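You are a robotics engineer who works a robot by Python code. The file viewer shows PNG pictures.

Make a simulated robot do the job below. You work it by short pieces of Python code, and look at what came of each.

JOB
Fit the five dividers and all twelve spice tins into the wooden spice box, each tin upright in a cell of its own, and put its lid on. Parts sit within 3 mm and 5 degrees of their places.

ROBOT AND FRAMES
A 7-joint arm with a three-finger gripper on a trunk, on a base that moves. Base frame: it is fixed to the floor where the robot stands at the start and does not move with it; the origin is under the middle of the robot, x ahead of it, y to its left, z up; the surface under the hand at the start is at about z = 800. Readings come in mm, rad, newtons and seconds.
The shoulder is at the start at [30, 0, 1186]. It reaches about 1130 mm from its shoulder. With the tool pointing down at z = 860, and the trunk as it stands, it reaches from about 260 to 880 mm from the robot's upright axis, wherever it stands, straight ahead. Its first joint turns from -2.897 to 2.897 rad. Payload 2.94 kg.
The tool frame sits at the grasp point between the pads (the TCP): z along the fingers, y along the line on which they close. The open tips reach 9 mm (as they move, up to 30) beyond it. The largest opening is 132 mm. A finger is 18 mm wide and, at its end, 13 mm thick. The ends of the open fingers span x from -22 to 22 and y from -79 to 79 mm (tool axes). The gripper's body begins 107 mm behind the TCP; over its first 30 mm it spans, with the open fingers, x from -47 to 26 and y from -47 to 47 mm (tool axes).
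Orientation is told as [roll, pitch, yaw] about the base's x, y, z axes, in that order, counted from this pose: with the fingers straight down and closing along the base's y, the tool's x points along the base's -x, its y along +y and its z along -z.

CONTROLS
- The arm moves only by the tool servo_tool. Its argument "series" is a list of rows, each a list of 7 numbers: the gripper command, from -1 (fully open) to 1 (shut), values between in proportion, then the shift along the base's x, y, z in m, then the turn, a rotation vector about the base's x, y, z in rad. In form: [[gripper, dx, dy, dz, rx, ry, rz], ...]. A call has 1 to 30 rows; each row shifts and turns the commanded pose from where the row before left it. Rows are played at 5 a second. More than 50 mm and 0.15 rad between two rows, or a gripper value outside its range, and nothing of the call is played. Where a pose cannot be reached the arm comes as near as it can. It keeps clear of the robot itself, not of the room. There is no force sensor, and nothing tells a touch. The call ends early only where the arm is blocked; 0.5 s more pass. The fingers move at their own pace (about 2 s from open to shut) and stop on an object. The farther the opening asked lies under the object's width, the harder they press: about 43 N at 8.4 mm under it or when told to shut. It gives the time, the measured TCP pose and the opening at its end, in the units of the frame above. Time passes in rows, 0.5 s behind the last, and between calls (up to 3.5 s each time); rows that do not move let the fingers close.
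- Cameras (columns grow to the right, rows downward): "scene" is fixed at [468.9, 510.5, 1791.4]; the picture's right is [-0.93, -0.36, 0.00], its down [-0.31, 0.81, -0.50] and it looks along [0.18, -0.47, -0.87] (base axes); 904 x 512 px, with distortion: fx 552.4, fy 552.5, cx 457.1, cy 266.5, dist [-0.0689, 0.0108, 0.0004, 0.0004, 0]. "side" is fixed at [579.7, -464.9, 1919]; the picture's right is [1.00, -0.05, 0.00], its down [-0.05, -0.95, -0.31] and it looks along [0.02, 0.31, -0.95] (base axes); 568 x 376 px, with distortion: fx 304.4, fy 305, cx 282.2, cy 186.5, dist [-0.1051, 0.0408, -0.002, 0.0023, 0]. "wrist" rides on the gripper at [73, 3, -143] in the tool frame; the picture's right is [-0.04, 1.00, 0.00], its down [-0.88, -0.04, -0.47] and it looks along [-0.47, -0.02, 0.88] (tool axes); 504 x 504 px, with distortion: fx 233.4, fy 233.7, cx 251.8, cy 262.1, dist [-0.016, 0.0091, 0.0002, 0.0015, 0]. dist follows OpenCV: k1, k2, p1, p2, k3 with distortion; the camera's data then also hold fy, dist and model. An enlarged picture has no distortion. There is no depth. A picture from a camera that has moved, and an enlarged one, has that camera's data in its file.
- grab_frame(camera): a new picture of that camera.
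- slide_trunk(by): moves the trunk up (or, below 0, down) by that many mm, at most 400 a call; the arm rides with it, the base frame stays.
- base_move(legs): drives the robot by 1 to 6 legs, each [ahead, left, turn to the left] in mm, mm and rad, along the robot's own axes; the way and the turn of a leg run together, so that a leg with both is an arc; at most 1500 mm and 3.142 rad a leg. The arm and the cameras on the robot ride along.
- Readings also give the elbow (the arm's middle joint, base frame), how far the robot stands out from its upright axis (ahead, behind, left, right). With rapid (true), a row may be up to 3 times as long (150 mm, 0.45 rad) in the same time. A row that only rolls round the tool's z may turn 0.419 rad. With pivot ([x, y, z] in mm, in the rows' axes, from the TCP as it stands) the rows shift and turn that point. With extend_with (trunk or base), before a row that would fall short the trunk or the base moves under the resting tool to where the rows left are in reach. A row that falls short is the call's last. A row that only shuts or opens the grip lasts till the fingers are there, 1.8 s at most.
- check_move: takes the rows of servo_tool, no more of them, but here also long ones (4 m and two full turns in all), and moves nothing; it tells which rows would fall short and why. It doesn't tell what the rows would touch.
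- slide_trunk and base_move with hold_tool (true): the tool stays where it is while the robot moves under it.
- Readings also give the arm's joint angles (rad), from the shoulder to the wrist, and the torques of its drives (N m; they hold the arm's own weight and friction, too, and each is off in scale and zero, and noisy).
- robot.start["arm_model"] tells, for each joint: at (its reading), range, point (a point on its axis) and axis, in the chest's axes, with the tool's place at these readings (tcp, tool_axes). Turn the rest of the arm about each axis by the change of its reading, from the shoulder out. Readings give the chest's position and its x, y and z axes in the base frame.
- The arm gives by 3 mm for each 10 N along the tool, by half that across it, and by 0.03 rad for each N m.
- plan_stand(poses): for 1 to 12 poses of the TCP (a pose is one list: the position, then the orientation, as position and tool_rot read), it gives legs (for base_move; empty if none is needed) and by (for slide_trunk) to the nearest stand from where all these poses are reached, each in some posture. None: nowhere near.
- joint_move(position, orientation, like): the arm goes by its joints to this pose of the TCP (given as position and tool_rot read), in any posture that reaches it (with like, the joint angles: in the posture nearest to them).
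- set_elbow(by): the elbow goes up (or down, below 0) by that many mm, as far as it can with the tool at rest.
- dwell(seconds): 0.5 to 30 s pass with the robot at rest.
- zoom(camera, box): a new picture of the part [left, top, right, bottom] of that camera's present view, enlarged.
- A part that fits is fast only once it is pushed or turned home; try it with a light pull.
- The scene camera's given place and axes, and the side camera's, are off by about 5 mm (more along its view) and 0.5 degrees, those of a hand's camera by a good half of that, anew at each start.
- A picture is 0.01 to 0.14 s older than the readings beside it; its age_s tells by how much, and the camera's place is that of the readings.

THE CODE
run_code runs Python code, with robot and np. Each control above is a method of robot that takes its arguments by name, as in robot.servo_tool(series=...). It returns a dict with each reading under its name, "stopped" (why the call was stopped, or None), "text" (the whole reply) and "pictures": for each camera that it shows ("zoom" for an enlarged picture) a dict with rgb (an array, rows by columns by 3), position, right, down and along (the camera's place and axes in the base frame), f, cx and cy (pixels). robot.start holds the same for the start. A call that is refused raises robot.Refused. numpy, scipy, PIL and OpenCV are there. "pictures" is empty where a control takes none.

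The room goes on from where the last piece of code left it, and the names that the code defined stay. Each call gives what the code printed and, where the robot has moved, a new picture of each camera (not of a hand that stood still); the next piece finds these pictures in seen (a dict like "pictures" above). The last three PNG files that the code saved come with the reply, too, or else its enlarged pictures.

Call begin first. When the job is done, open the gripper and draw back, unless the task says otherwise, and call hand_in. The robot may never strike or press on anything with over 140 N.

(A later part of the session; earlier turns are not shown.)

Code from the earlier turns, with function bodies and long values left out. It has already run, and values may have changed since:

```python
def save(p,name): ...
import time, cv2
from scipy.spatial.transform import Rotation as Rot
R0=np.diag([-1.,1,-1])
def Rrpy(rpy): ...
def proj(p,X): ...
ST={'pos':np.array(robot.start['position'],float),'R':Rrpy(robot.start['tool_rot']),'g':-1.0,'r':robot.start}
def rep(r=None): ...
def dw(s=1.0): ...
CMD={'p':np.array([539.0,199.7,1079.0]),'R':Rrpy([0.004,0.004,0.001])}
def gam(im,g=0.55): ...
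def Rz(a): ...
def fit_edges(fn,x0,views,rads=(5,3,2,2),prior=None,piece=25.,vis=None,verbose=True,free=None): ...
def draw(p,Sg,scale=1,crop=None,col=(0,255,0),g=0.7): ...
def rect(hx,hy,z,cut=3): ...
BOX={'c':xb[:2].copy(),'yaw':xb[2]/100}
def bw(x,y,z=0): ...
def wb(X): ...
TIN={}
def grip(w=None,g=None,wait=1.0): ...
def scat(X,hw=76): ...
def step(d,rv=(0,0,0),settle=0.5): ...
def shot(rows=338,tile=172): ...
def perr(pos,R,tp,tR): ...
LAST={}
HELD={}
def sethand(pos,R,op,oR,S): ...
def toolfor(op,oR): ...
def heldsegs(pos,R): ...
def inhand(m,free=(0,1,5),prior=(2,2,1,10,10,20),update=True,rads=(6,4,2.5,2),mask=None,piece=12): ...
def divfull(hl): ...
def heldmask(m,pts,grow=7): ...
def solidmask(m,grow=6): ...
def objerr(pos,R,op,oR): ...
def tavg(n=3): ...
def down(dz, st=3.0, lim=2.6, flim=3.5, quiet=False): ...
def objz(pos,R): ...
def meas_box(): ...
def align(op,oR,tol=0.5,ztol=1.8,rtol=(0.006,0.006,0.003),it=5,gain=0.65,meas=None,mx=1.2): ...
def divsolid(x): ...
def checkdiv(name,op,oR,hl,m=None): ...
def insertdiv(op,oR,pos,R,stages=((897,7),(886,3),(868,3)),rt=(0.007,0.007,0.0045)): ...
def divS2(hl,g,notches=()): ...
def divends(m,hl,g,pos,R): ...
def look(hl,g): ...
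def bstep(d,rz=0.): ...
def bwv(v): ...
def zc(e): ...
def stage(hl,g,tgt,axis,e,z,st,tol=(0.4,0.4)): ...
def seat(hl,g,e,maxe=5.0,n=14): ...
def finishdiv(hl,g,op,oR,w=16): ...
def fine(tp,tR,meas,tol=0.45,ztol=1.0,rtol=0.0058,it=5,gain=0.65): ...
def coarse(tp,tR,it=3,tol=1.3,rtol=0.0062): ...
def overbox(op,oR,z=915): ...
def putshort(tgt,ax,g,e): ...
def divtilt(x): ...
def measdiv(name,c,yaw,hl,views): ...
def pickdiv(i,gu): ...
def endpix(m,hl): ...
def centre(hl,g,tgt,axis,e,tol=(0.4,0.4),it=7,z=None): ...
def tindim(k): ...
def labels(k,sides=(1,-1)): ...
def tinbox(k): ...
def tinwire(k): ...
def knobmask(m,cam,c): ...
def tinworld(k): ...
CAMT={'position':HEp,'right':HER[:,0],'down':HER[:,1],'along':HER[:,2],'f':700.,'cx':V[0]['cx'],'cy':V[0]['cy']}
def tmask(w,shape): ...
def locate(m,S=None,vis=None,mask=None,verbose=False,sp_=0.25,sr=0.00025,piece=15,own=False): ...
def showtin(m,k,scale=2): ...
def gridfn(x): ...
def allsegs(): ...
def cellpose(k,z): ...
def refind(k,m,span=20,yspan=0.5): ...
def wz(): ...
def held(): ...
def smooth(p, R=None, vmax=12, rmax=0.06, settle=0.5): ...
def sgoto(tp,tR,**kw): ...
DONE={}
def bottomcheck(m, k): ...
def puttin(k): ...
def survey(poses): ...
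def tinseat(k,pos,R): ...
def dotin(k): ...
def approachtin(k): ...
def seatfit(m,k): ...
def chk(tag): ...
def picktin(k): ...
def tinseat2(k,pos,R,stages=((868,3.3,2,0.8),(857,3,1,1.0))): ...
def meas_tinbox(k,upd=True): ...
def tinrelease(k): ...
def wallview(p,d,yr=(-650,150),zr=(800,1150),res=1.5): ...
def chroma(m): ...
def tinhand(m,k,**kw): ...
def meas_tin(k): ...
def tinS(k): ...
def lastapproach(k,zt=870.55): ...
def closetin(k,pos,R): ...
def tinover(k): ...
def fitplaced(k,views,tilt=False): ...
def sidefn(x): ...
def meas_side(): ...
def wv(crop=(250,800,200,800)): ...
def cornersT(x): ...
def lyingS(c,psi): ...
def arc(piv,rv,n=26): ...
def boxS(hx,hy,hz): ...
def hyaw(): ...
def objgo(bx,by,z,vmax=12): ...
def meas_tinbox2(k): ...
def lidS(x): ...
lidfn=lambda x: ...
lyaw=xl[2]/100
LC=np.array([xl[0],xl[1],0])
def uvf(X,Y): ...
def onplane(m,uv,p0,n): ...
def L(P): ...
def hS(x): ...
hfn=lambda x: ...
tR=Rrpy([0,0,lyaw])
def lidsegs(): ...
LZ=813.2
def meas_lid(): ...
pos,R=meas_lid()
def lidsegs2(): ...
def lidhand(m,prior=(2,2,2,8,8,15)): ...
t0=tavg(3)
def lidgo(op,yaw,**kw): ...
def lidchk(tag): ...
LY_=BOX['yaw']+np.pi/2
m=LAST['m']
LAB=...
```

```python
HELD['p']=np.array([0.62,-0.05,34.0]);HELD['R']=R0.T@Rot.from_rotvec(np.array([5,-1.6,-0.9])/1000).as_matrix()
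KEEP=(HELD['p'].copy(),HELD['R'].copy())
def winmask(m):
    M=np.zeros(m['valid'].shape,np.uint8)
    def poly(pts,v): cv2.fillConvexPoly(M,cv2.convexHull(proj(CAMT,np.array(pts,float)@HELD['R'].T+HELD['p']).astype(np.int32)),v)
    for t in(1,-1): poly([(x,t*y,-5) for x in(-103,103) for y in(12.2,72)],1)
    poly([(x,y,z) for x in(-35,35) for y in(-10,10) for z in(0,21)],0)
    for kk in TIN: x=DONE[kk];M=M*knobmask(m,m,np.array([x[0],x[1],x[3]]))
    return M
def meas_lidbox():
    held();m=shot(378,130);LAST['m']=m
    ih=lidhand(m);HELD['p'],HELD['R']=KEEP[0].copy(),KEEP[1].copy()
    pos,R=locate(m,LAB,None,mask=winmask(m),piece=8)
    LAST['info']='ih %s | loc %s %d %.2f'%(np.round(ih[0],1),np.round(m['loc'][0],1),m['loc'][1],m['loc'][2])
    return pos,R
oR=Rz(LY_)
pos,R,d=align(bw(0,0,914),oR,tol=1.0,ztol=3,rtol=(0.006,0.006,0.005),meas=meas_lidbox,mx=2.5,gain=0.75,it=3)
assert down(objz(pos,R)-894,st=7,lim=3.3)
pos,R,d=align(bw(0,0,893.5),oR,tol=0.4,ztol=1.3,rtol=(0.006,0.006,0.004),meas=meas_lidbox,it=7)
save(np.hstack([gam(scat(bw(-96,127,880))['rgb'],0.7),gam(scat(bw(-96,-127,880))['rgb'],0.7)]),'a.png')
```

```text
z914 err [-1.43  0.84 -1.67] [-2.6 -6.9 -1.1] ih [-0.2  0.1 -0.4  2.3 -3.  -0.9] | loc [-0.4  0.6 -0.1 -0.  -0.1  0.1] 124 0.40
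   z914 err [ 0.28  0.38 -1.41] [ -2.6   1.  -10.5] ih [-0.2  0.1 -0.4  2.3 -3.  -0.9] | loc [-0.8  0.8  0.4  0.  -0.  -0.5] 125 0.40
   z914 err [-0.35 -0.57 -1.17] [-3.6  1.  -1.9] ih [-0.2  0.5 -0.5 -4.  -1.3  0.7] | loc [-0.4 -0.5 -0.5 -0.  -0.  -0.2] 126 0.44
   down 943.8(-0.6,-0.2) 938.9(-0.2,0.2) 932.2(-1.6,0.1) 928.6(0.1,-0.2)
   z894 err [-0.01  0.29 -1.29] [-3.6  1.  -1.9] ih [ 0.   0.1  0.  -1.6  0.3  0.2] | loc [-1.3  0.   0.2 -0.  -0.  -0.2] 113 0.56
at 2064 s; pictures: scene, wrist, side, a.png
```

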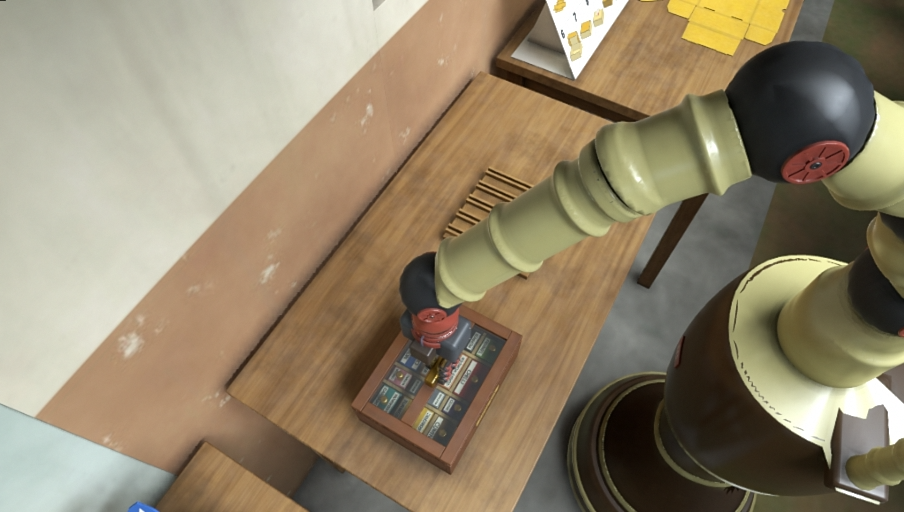

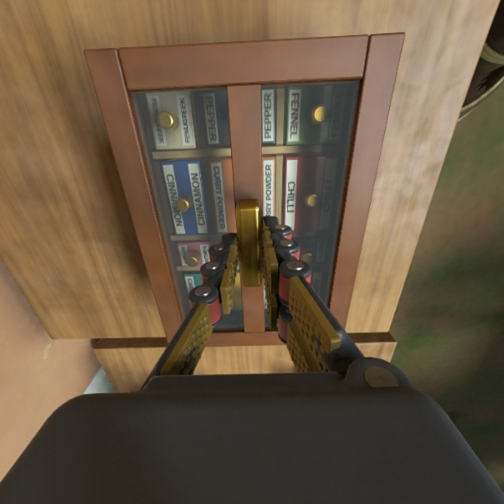

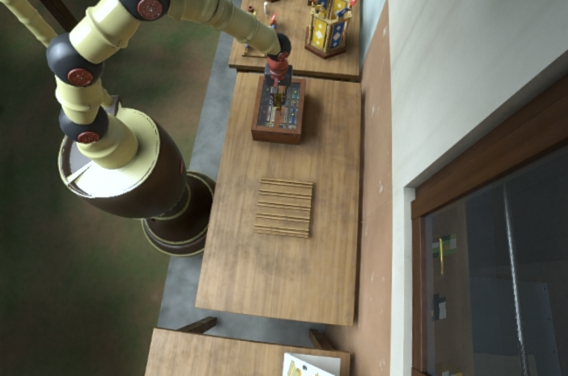

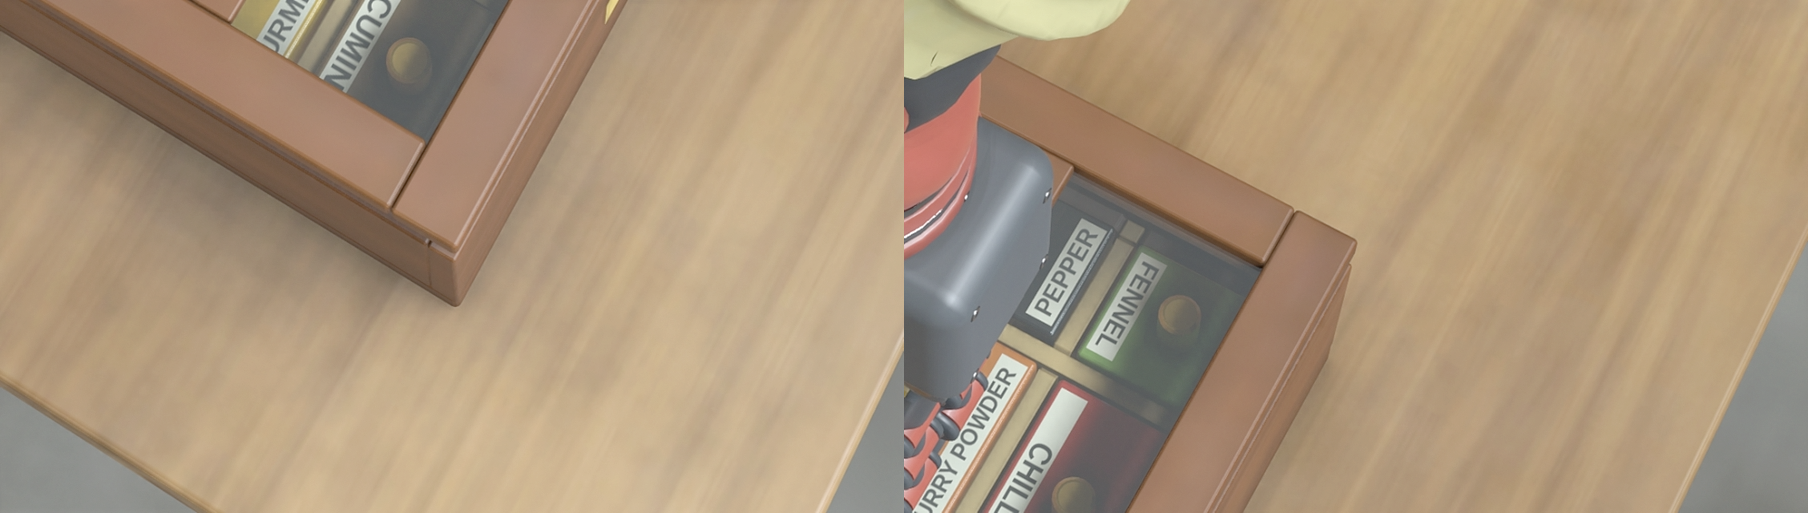

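```python
tfree=tavg(3)
ok=down(objz(pos,R)-890.5,st=1.5,lim=2.6,flim=3.0)
pos,R,d=align(bw(0,0,890.5),oR,tol=0.5,ztol=5,rtol=(0.008,0.008,0.006),meas=meas_lidbox,it=3 if ok else 0,mx=0.8)
if ok:
    ok=down(objz(pos,R)-886,st=1.2,lim=2.6,flim=3.0)
    pos,R,d=align(bw(0,0,886),oR,meas=meas_lidbox,it=0)
if ok:
    ok=down(objz(pos,R)-881.5,st=1.0,lim=2.6,flim=3.0)
    pos,R,d=align(bw(0,0,883),oR,meas=meas_lidbox,it=0)
rep();print(tavg(3)-tfree,ST['pos']-CMD['p'])
save(np.hstack([gam(scat(bw(-96,127,880))['rgb'],0.7),gam(scat(bw(96,127,880))['rgb'],0.7)]),'a.png')
```

```text
down 927.2(0.0,0.2) 924.9(-0.8,-0.4) 922.8(-1.5,0.3)
   z890 err [0.46 0.49 0.77] [-3.6  1.  -1.9] ih [ 0.   0.2  0.  -4.2  0.   0.8] | loc [-1.9  0.4  0.9 -0.  -0.  -0.1] 110 0.54
   down 922.3(0.4,-0.1) 921.7(0.8,-0.5) 920.7(0.7,-0.1) 921.0(1.9,-0.2)
   z886 err [ 0.31  0.99 -1.26] [-4.6 -1.  -1.1] ih [ 0.   0.2  0.  -3.8  0.   0.8] | loc [-0.7 -0.8  0.3 -0.  -0.   0. ] 112 0.52
   HELD UP 920.3(0.3,0.1) 919.3(0.2,0.0) 919.0(0.9,0.3) 918.9(1.7,2.1) 918.9(2.7,4.3) [ 0.74  4.43  4.08  2.12 -0.02  0.25 -0.1 ]
   z883 err [ 0.37 -0.01 -1.45] [-1.6  2.  -0.1] ih [-0.   0.4  0.  -2.   2.1  1. ] | loc [-0.1 -0.4 -0.5  0.  -0.   0.1] 108 0.51
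t 2078.7 pos [605.0, 218.5, 918.9] rot [-0.007, 0.0, 1.407] w 18.2 stop None q [-0.361, 0.49, 0.471, 1.491, -0.002, 0.681, -1.044] tau [1.19, -31.12, -22.05, -8.51, -0.11, 0.33, -0.3]
[ 0.87  4.75  4.52  2.81 -0.01  0.25 -0.16] [3.96 3.78 5.5 ]
at 2080 s; pictures: scene, wrist, side, a.png
```

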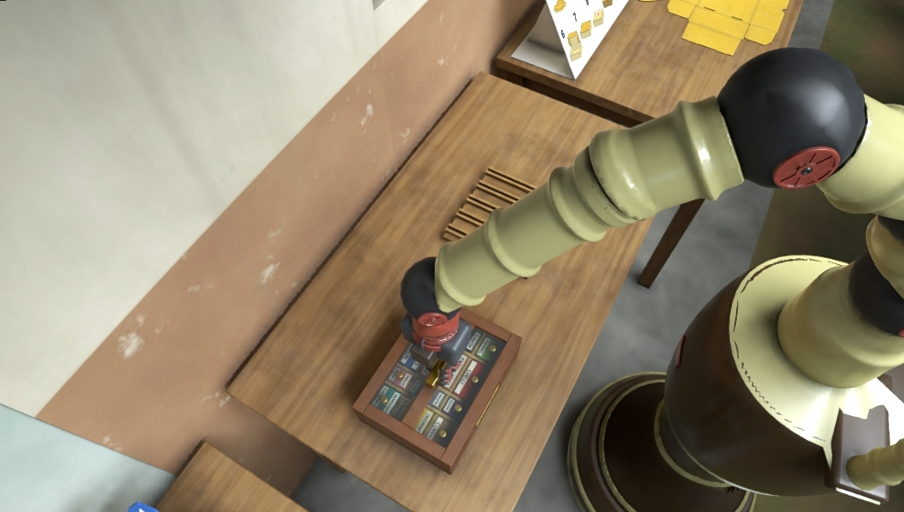

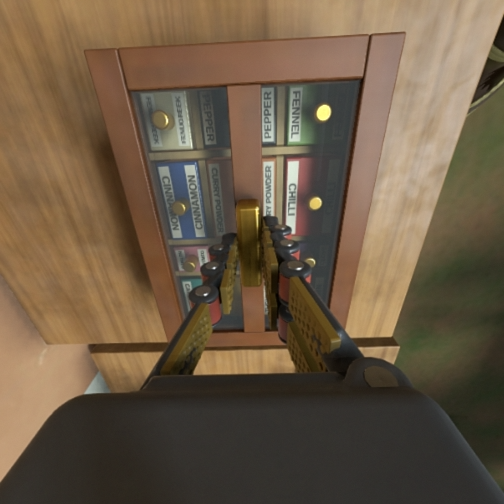

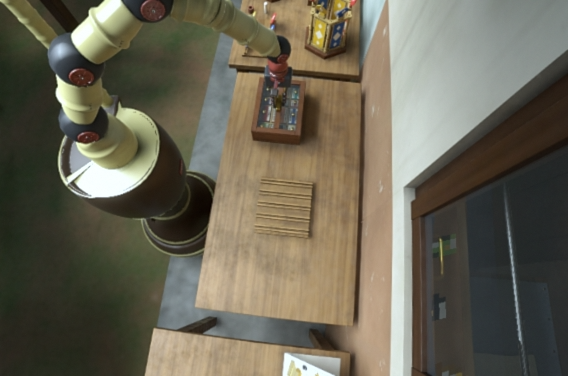

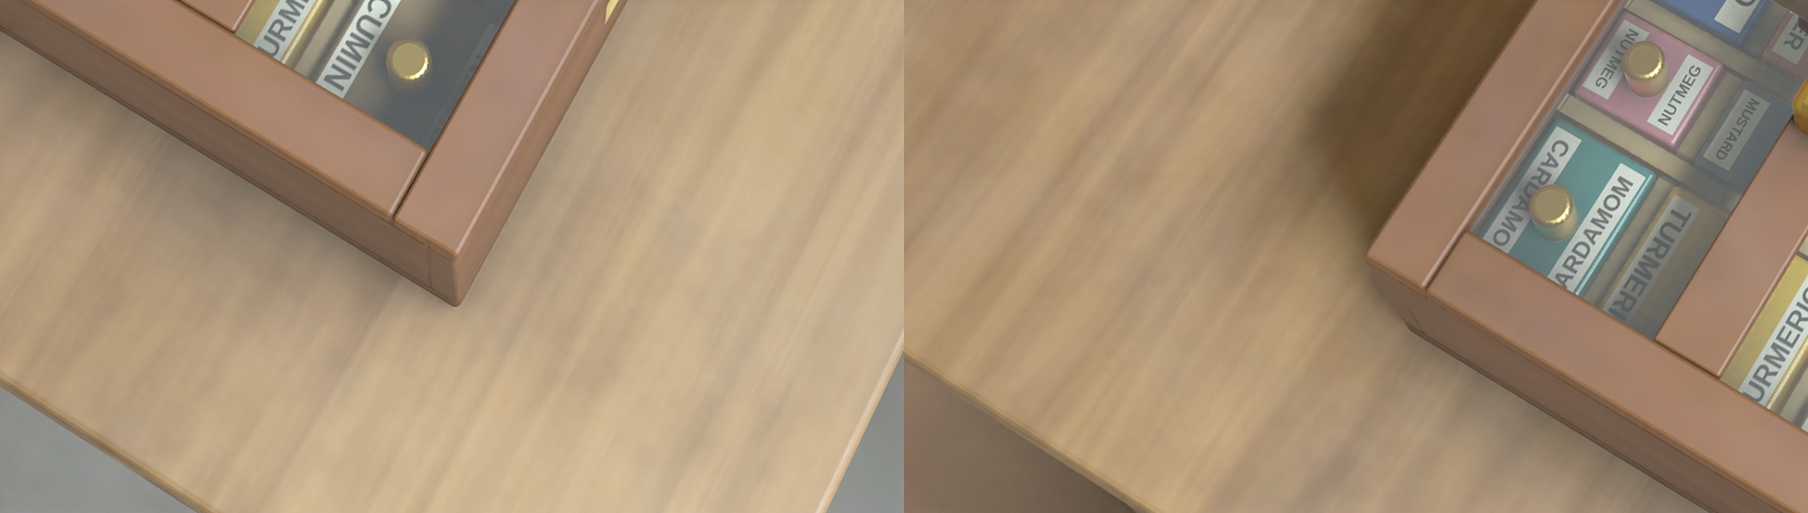

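```python
for i in range(4):
    step((0,0,-1.0));dt=tavg(2)-tfree;print(ST['pos'],'force about %.0f N'%((dt[1]+dt[2])/2/0.6))
pos,R,d=align(bw(0,0,883),oR,meas=meas_lidbox,it=0)
for i in range(10):
    step((0,0,1.0));dt=tavg(2)-tfree;f=(dt[1]+dt[2])/2/0.6;print(ST['pos'],'force about %.0f N'%f)
    if f<4: break
LAST['hold']=False
grip(24);grip(45)
smooth(CMD['p']+[0,0,45],vmax=5);grip(g=-1);rep()
VF=[]
m=shot(378,130);VF.append(m)
save(draw(m,lidsegs2()@oR.T+bw(0,0,883.5),scale=0.8),'a.png')
```

```text
[604.8 218.3 918.9] force about 9 N
[604.9 218.4 918.9] force about 12 N
[604.9 218.4 918.8] force about 13 N
[605.  218.4 918.8] force about 15 N
   z883 err [ 0.36  0.36 -1.45] [-1.6 -2.  -0.8] ih [-0.   0.4  0.1 -4.7  0.6  0.8] | loc [-0.  -0.7 -0.3 -0.  -0.  -0.2] 109 0.51
[605.  218.4 918.8] force about 14 N
[605.1 218.3 918.8] force about 12 N
[605.  218.4 918.8] force about 10 N
[604.8 218.4 918.7] force about 10 N
[604.6 218.3 918.7] force about 8 N
[604.7 218.6 918.7] force about 5 N
[605.1 218.2 918.7] force about 1 N
t 2105.9 pos [606.5, 218.0, 962.1] rot [-0.003, 0.004, 1.408] w 131.7 stop None q [-0.365, 0.435, 0.443, 1.503, -0.007, 0.754, -1.038] tau [0.7, -31.54, -23.41, -10.53, -0.02, 0.13, -0.14]
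at 2106 s; pictures: scene, wrist, side, a.png
```

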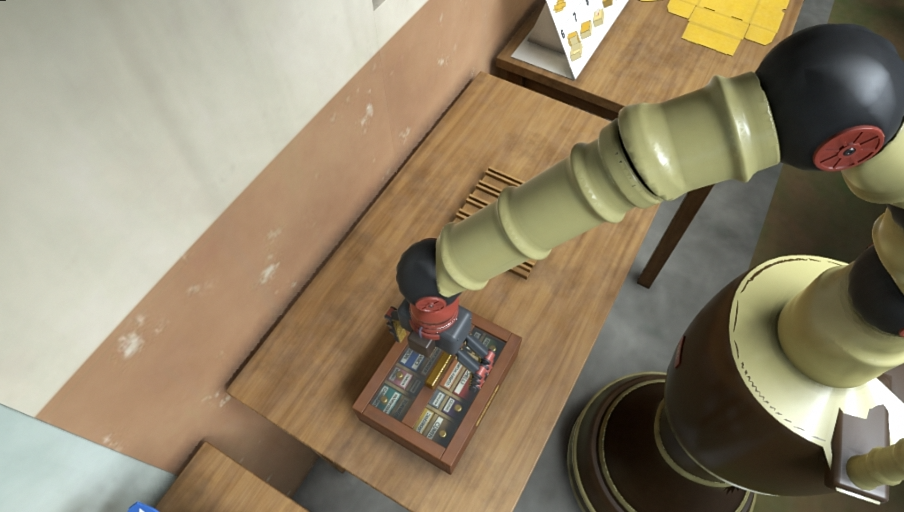

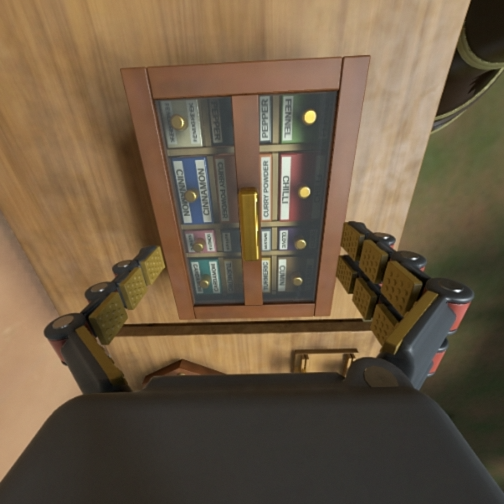

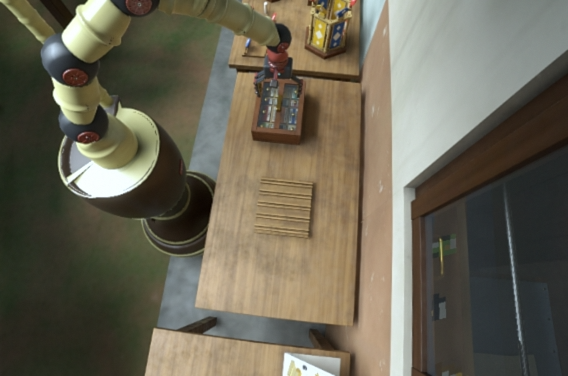

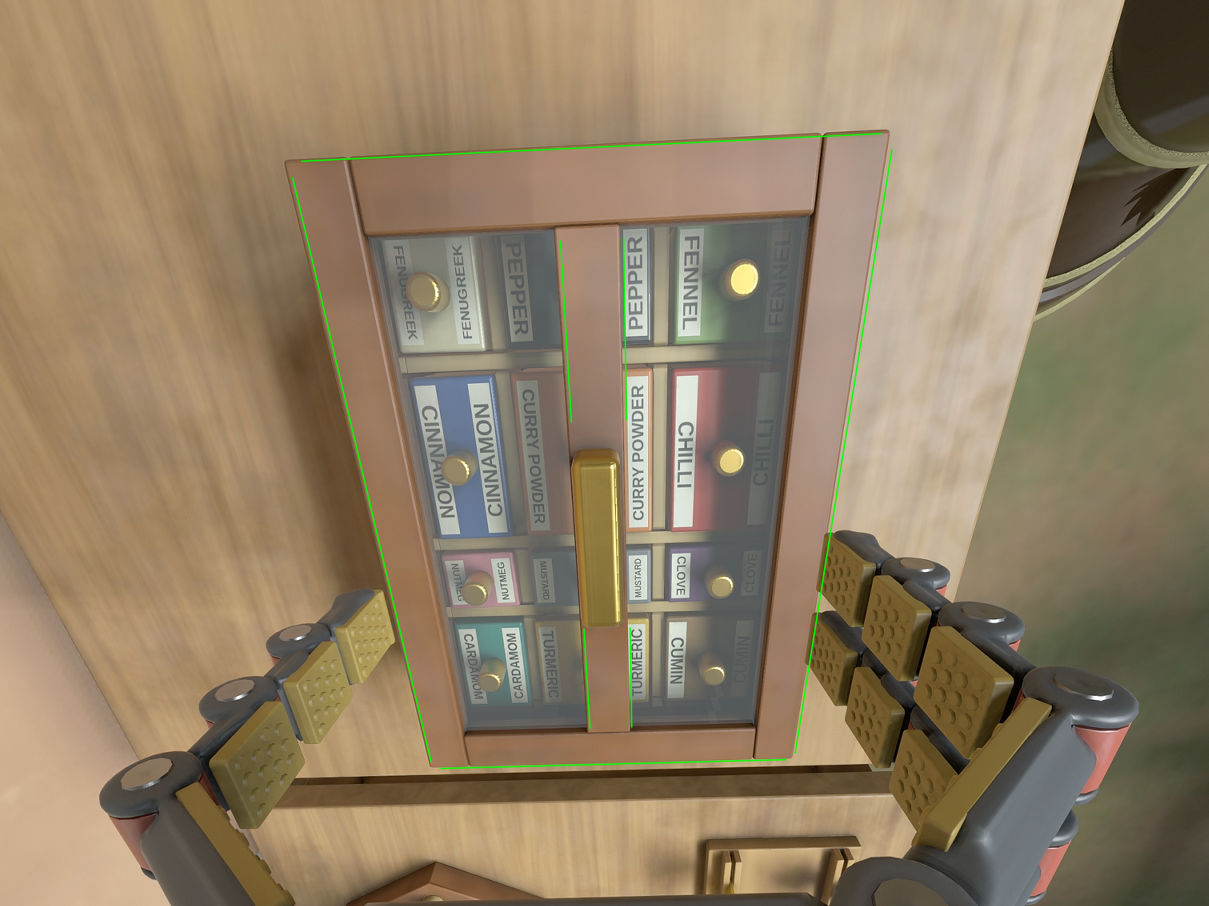

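```python
def lowview(bx,by,a,z=885):
    yw=BOX['yaw']+a;e=np.array([np.cos(yw),np.sin(yw),0]);n=np.array([-e[1],e[0],0])
    Rl=Rot.from_rotvec(-n*np.radians(45)).as_matrix()@Rrpy([0,0,yw])
    sgoto(bw(bx,by,975),Rrpy([0,0,yw]),vmax=20,rmax=0.1);sgoto(bw(bx,by,960),Rl,rmax=0.08);sgoto(bw(bx,by,z),Rl,vmax=10);dw(0.5);rep()
    m=shot(378,130)
    sgoto(bw(bx,by,960),Rl,vmax=12);sgoto(bw(bx,by,975),Rrpy([0,0,yw]),rmax=0.08)
    return m
smooth(CMD['p']+[0,0,15])
m=lowview(-135,-205,np.radians(60),875);VF.append(m)
save(cv2.resize(gam(m['rgb'][450:1000,300:1250],0.6)[::-1,::-1],None,fx=1.6,fy=1.6,interpolation=cv2.INTER_CUBIC),'a.png')
```

```text
t 2120.0 pos [436.9, 36.2, 874.3] rot [-0.005, -0.785, 0.892] w 131.7 stop None q [0.372, -0.332, 1.58, 1.62, 1.602, 0.74, -2.756] tau [0.59, -14.3, -20.15, -4.84, 0.4, 1.77, -0.08]
at 2126 s; pictures: scene, wrist, side, a.png
```

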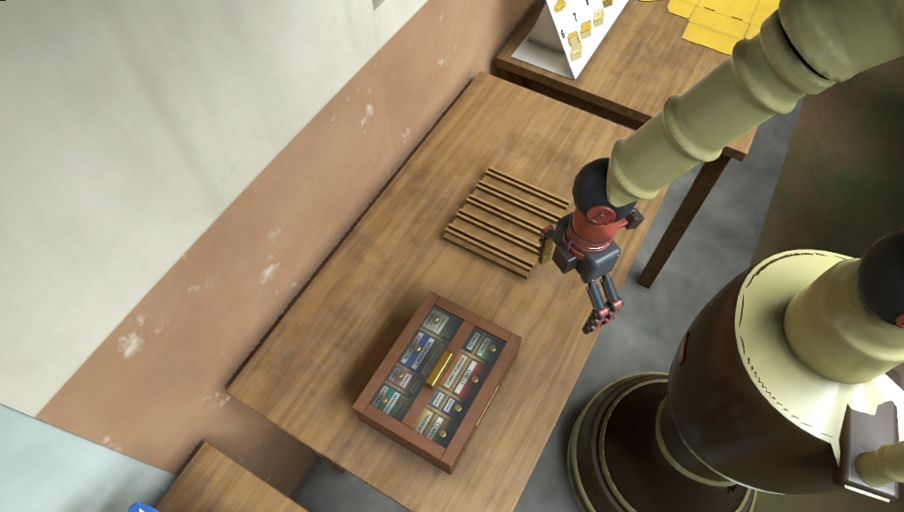

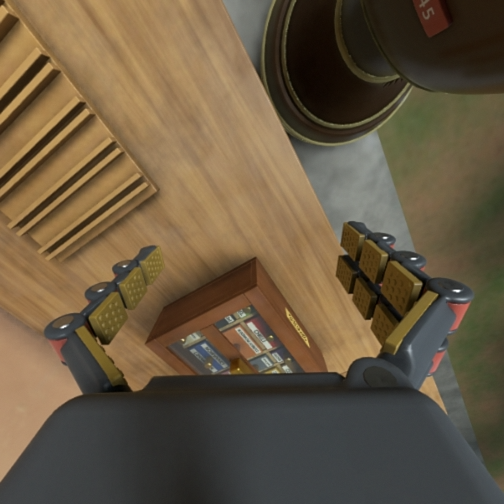

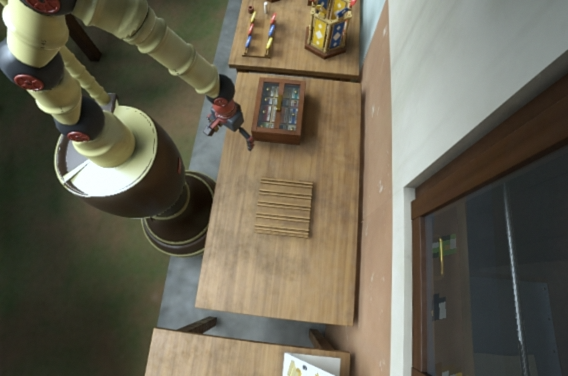

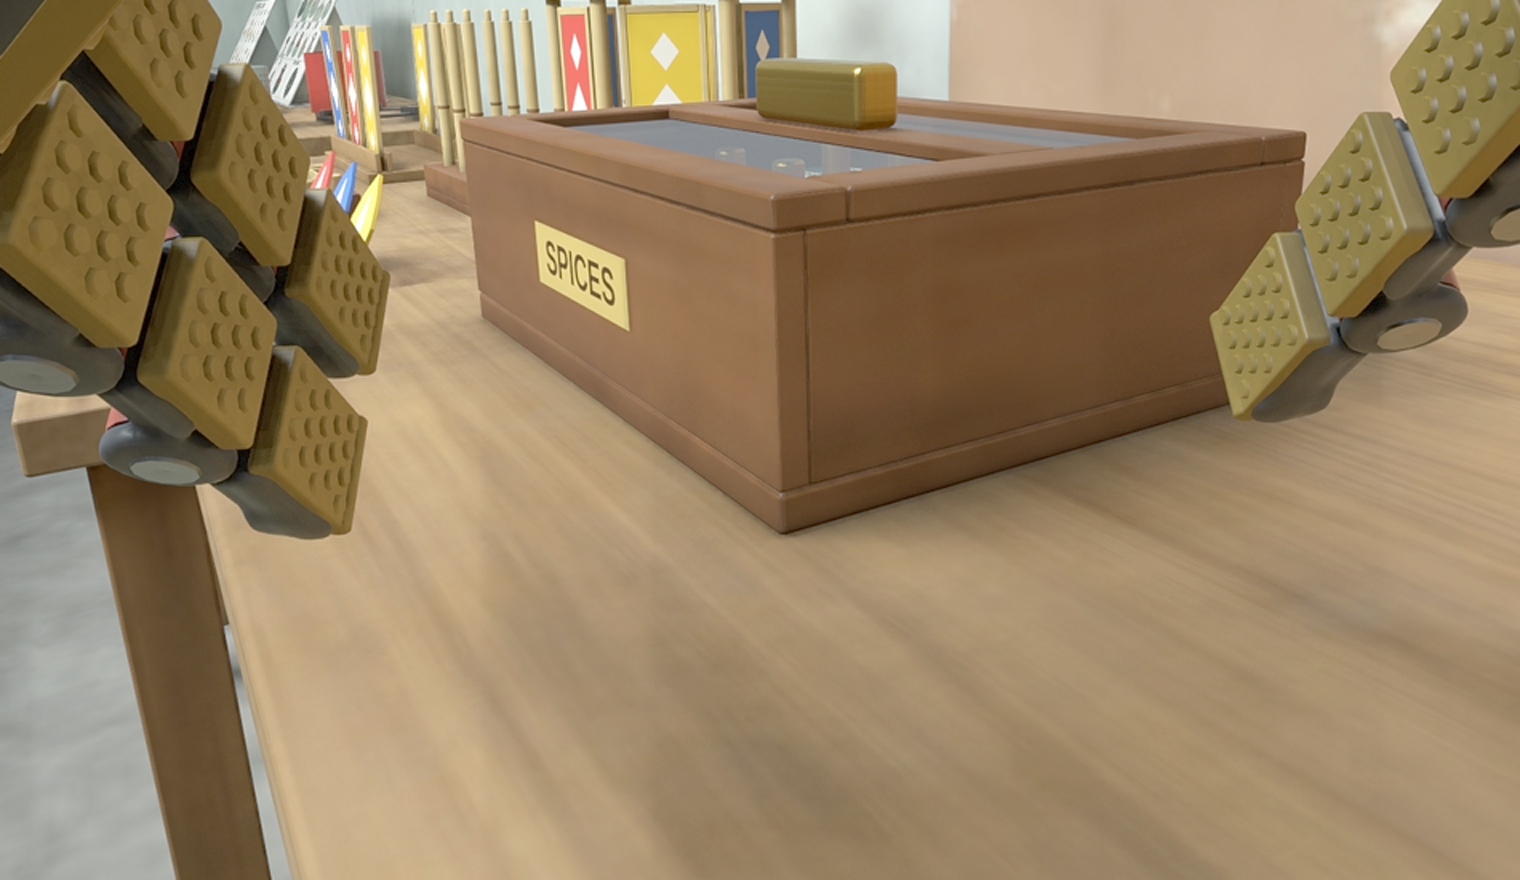

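```python
m=VF[0];locate(m,LAB,None,mask=None,piece=8)
fnl=lambda x:lidsegs2()@(Rz(x[2]/100)@Rot.from_rotvec([x[4]/100,x[5]/100,0]).as_matrix()).T+[x[0],x[1],x[3]]
x=fit_edges(fnl,[*BOX['c'],LY_*100,884,0,0],[m],rads=(8,5,3,2),piece=10,prior=[5,5,5,5,3,3])
print('lid off centre',wb([x[0],x[1],0])[:2],'yaw deg',np.degrees(x[2]/100-LY_),'top',x[3],'tilt deg',np.degrees(x[4:]/100))
sgoto([440,-20,1050],Rrpy([0,0,0]),vmax=20,rmax=0.1);rep()
a=robot.start['pictures']['scene']['rgb'];b=robot.grab_frame(camera='scene')['pictures']['scene']['rgb']
a2=robot.start['pictures']['side']['rgb'];b2=robot.grab_frame(camera='side')['pictures']['side']['rgb']
r2=lambda im:cv2.resize(im,(904,598))
save(np.vstack([np.hstack([a,b]),np.hstack([r2(a2),r2(b2)])]),'a.png')
```

```text
n 96 med|r| 0.23 >1.5px 0.0
lid off centre [-0.4  -0.35] yaw deg 0.1374335182553363 top 884.4922118466301 tilt deg [0.01 0.12]
t 2129.7 pos [441.5, -19.5, 1047.2] rot [-0.001, -0.004, 0.006] w 131.7 stop None q [0.051, 0.035, 0.333, 2.14, 0.0, 0.627, -0.056] tau [0.94, -18.51, -17.75, -9.44, 0.05, 0.1, -0.18]
at 2130 s; pictures: scene, wrist, side, a.png
```

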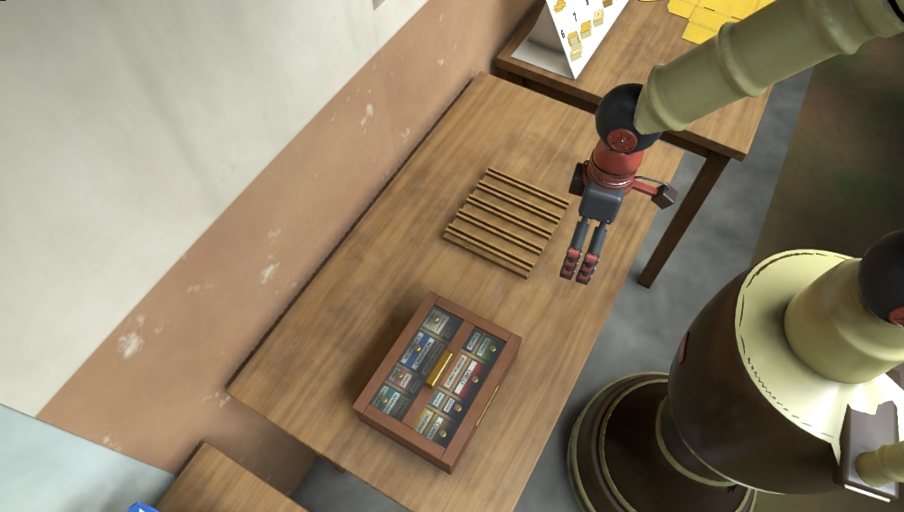

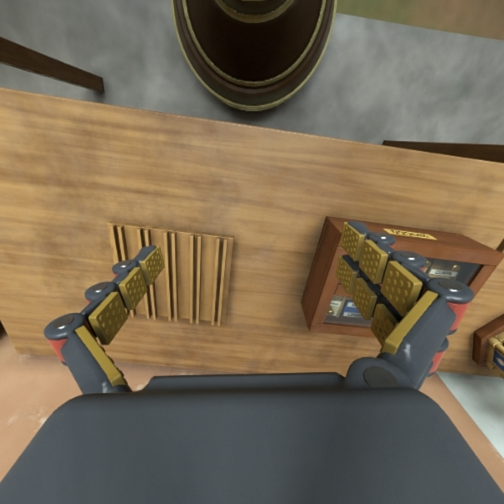

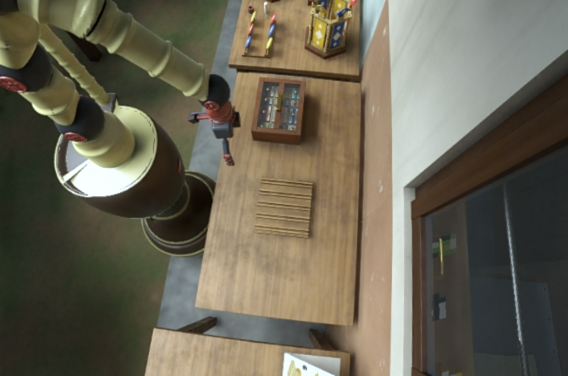

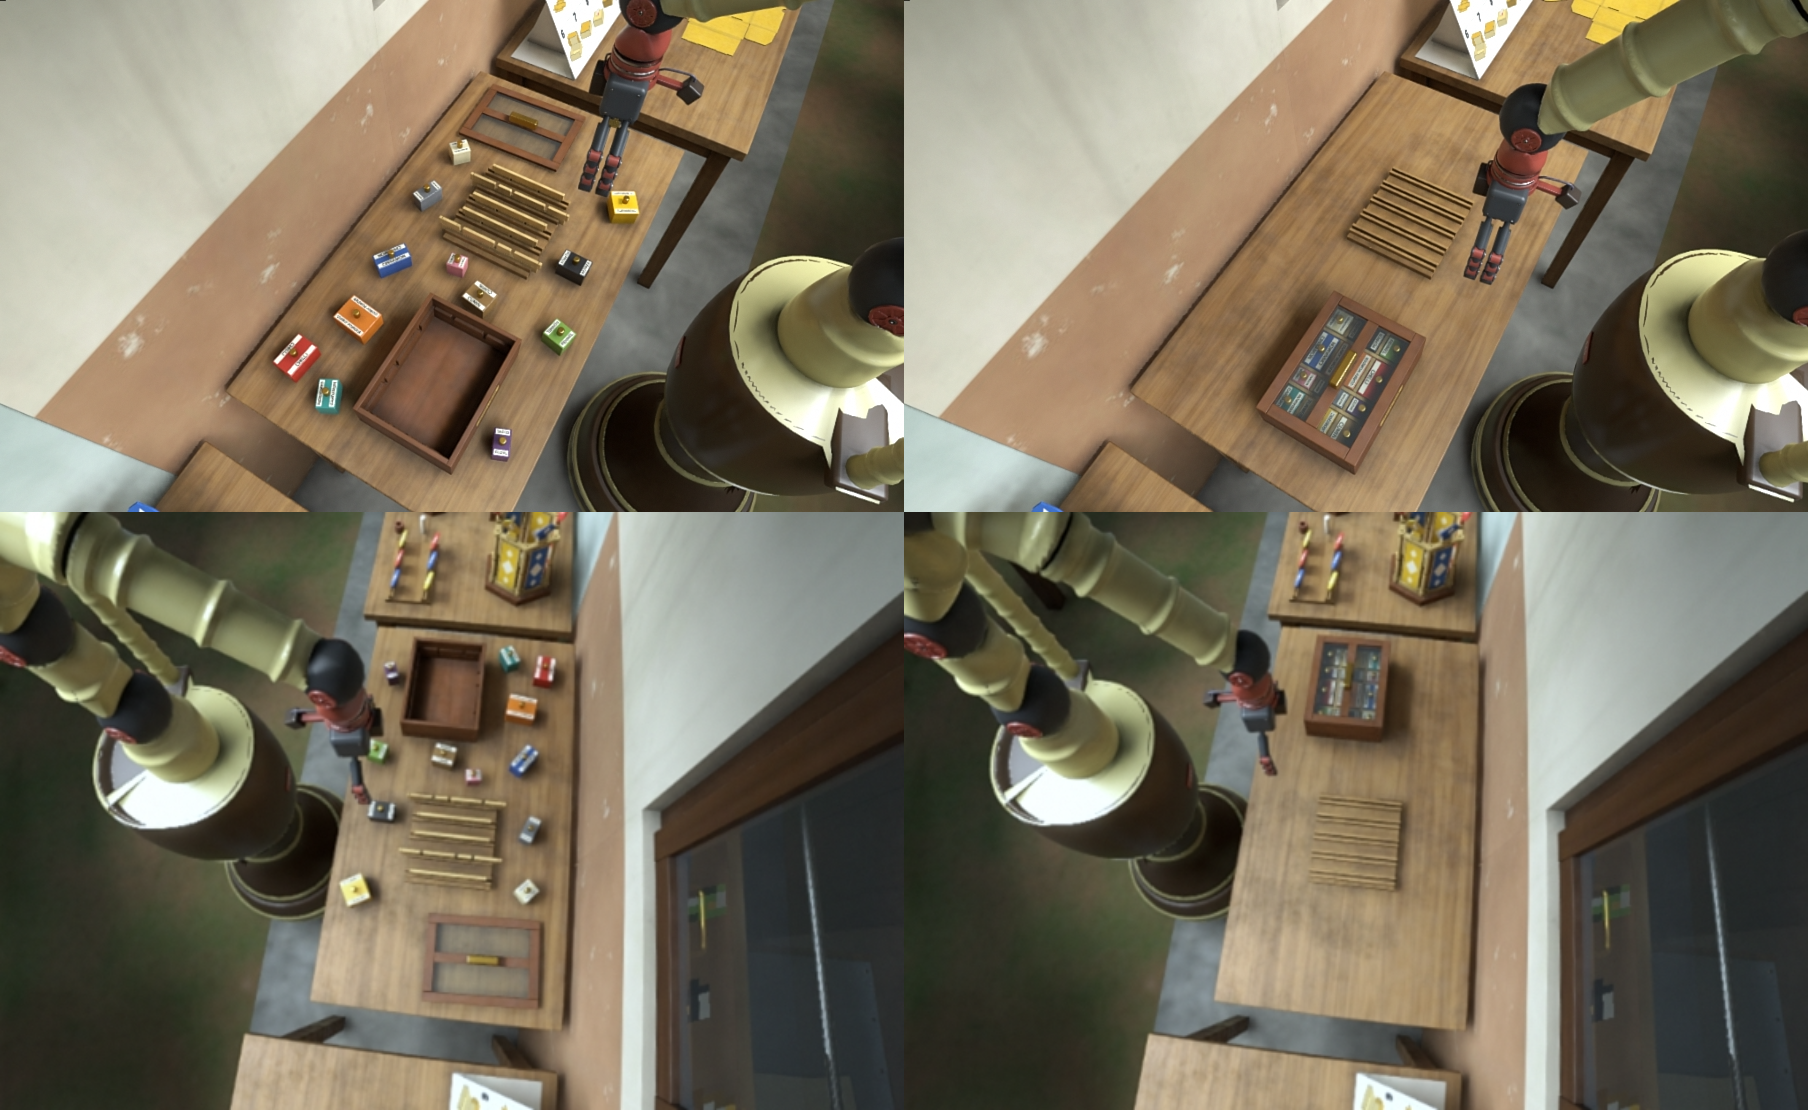

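Request:
hand_in()

```text
Handed in.
```

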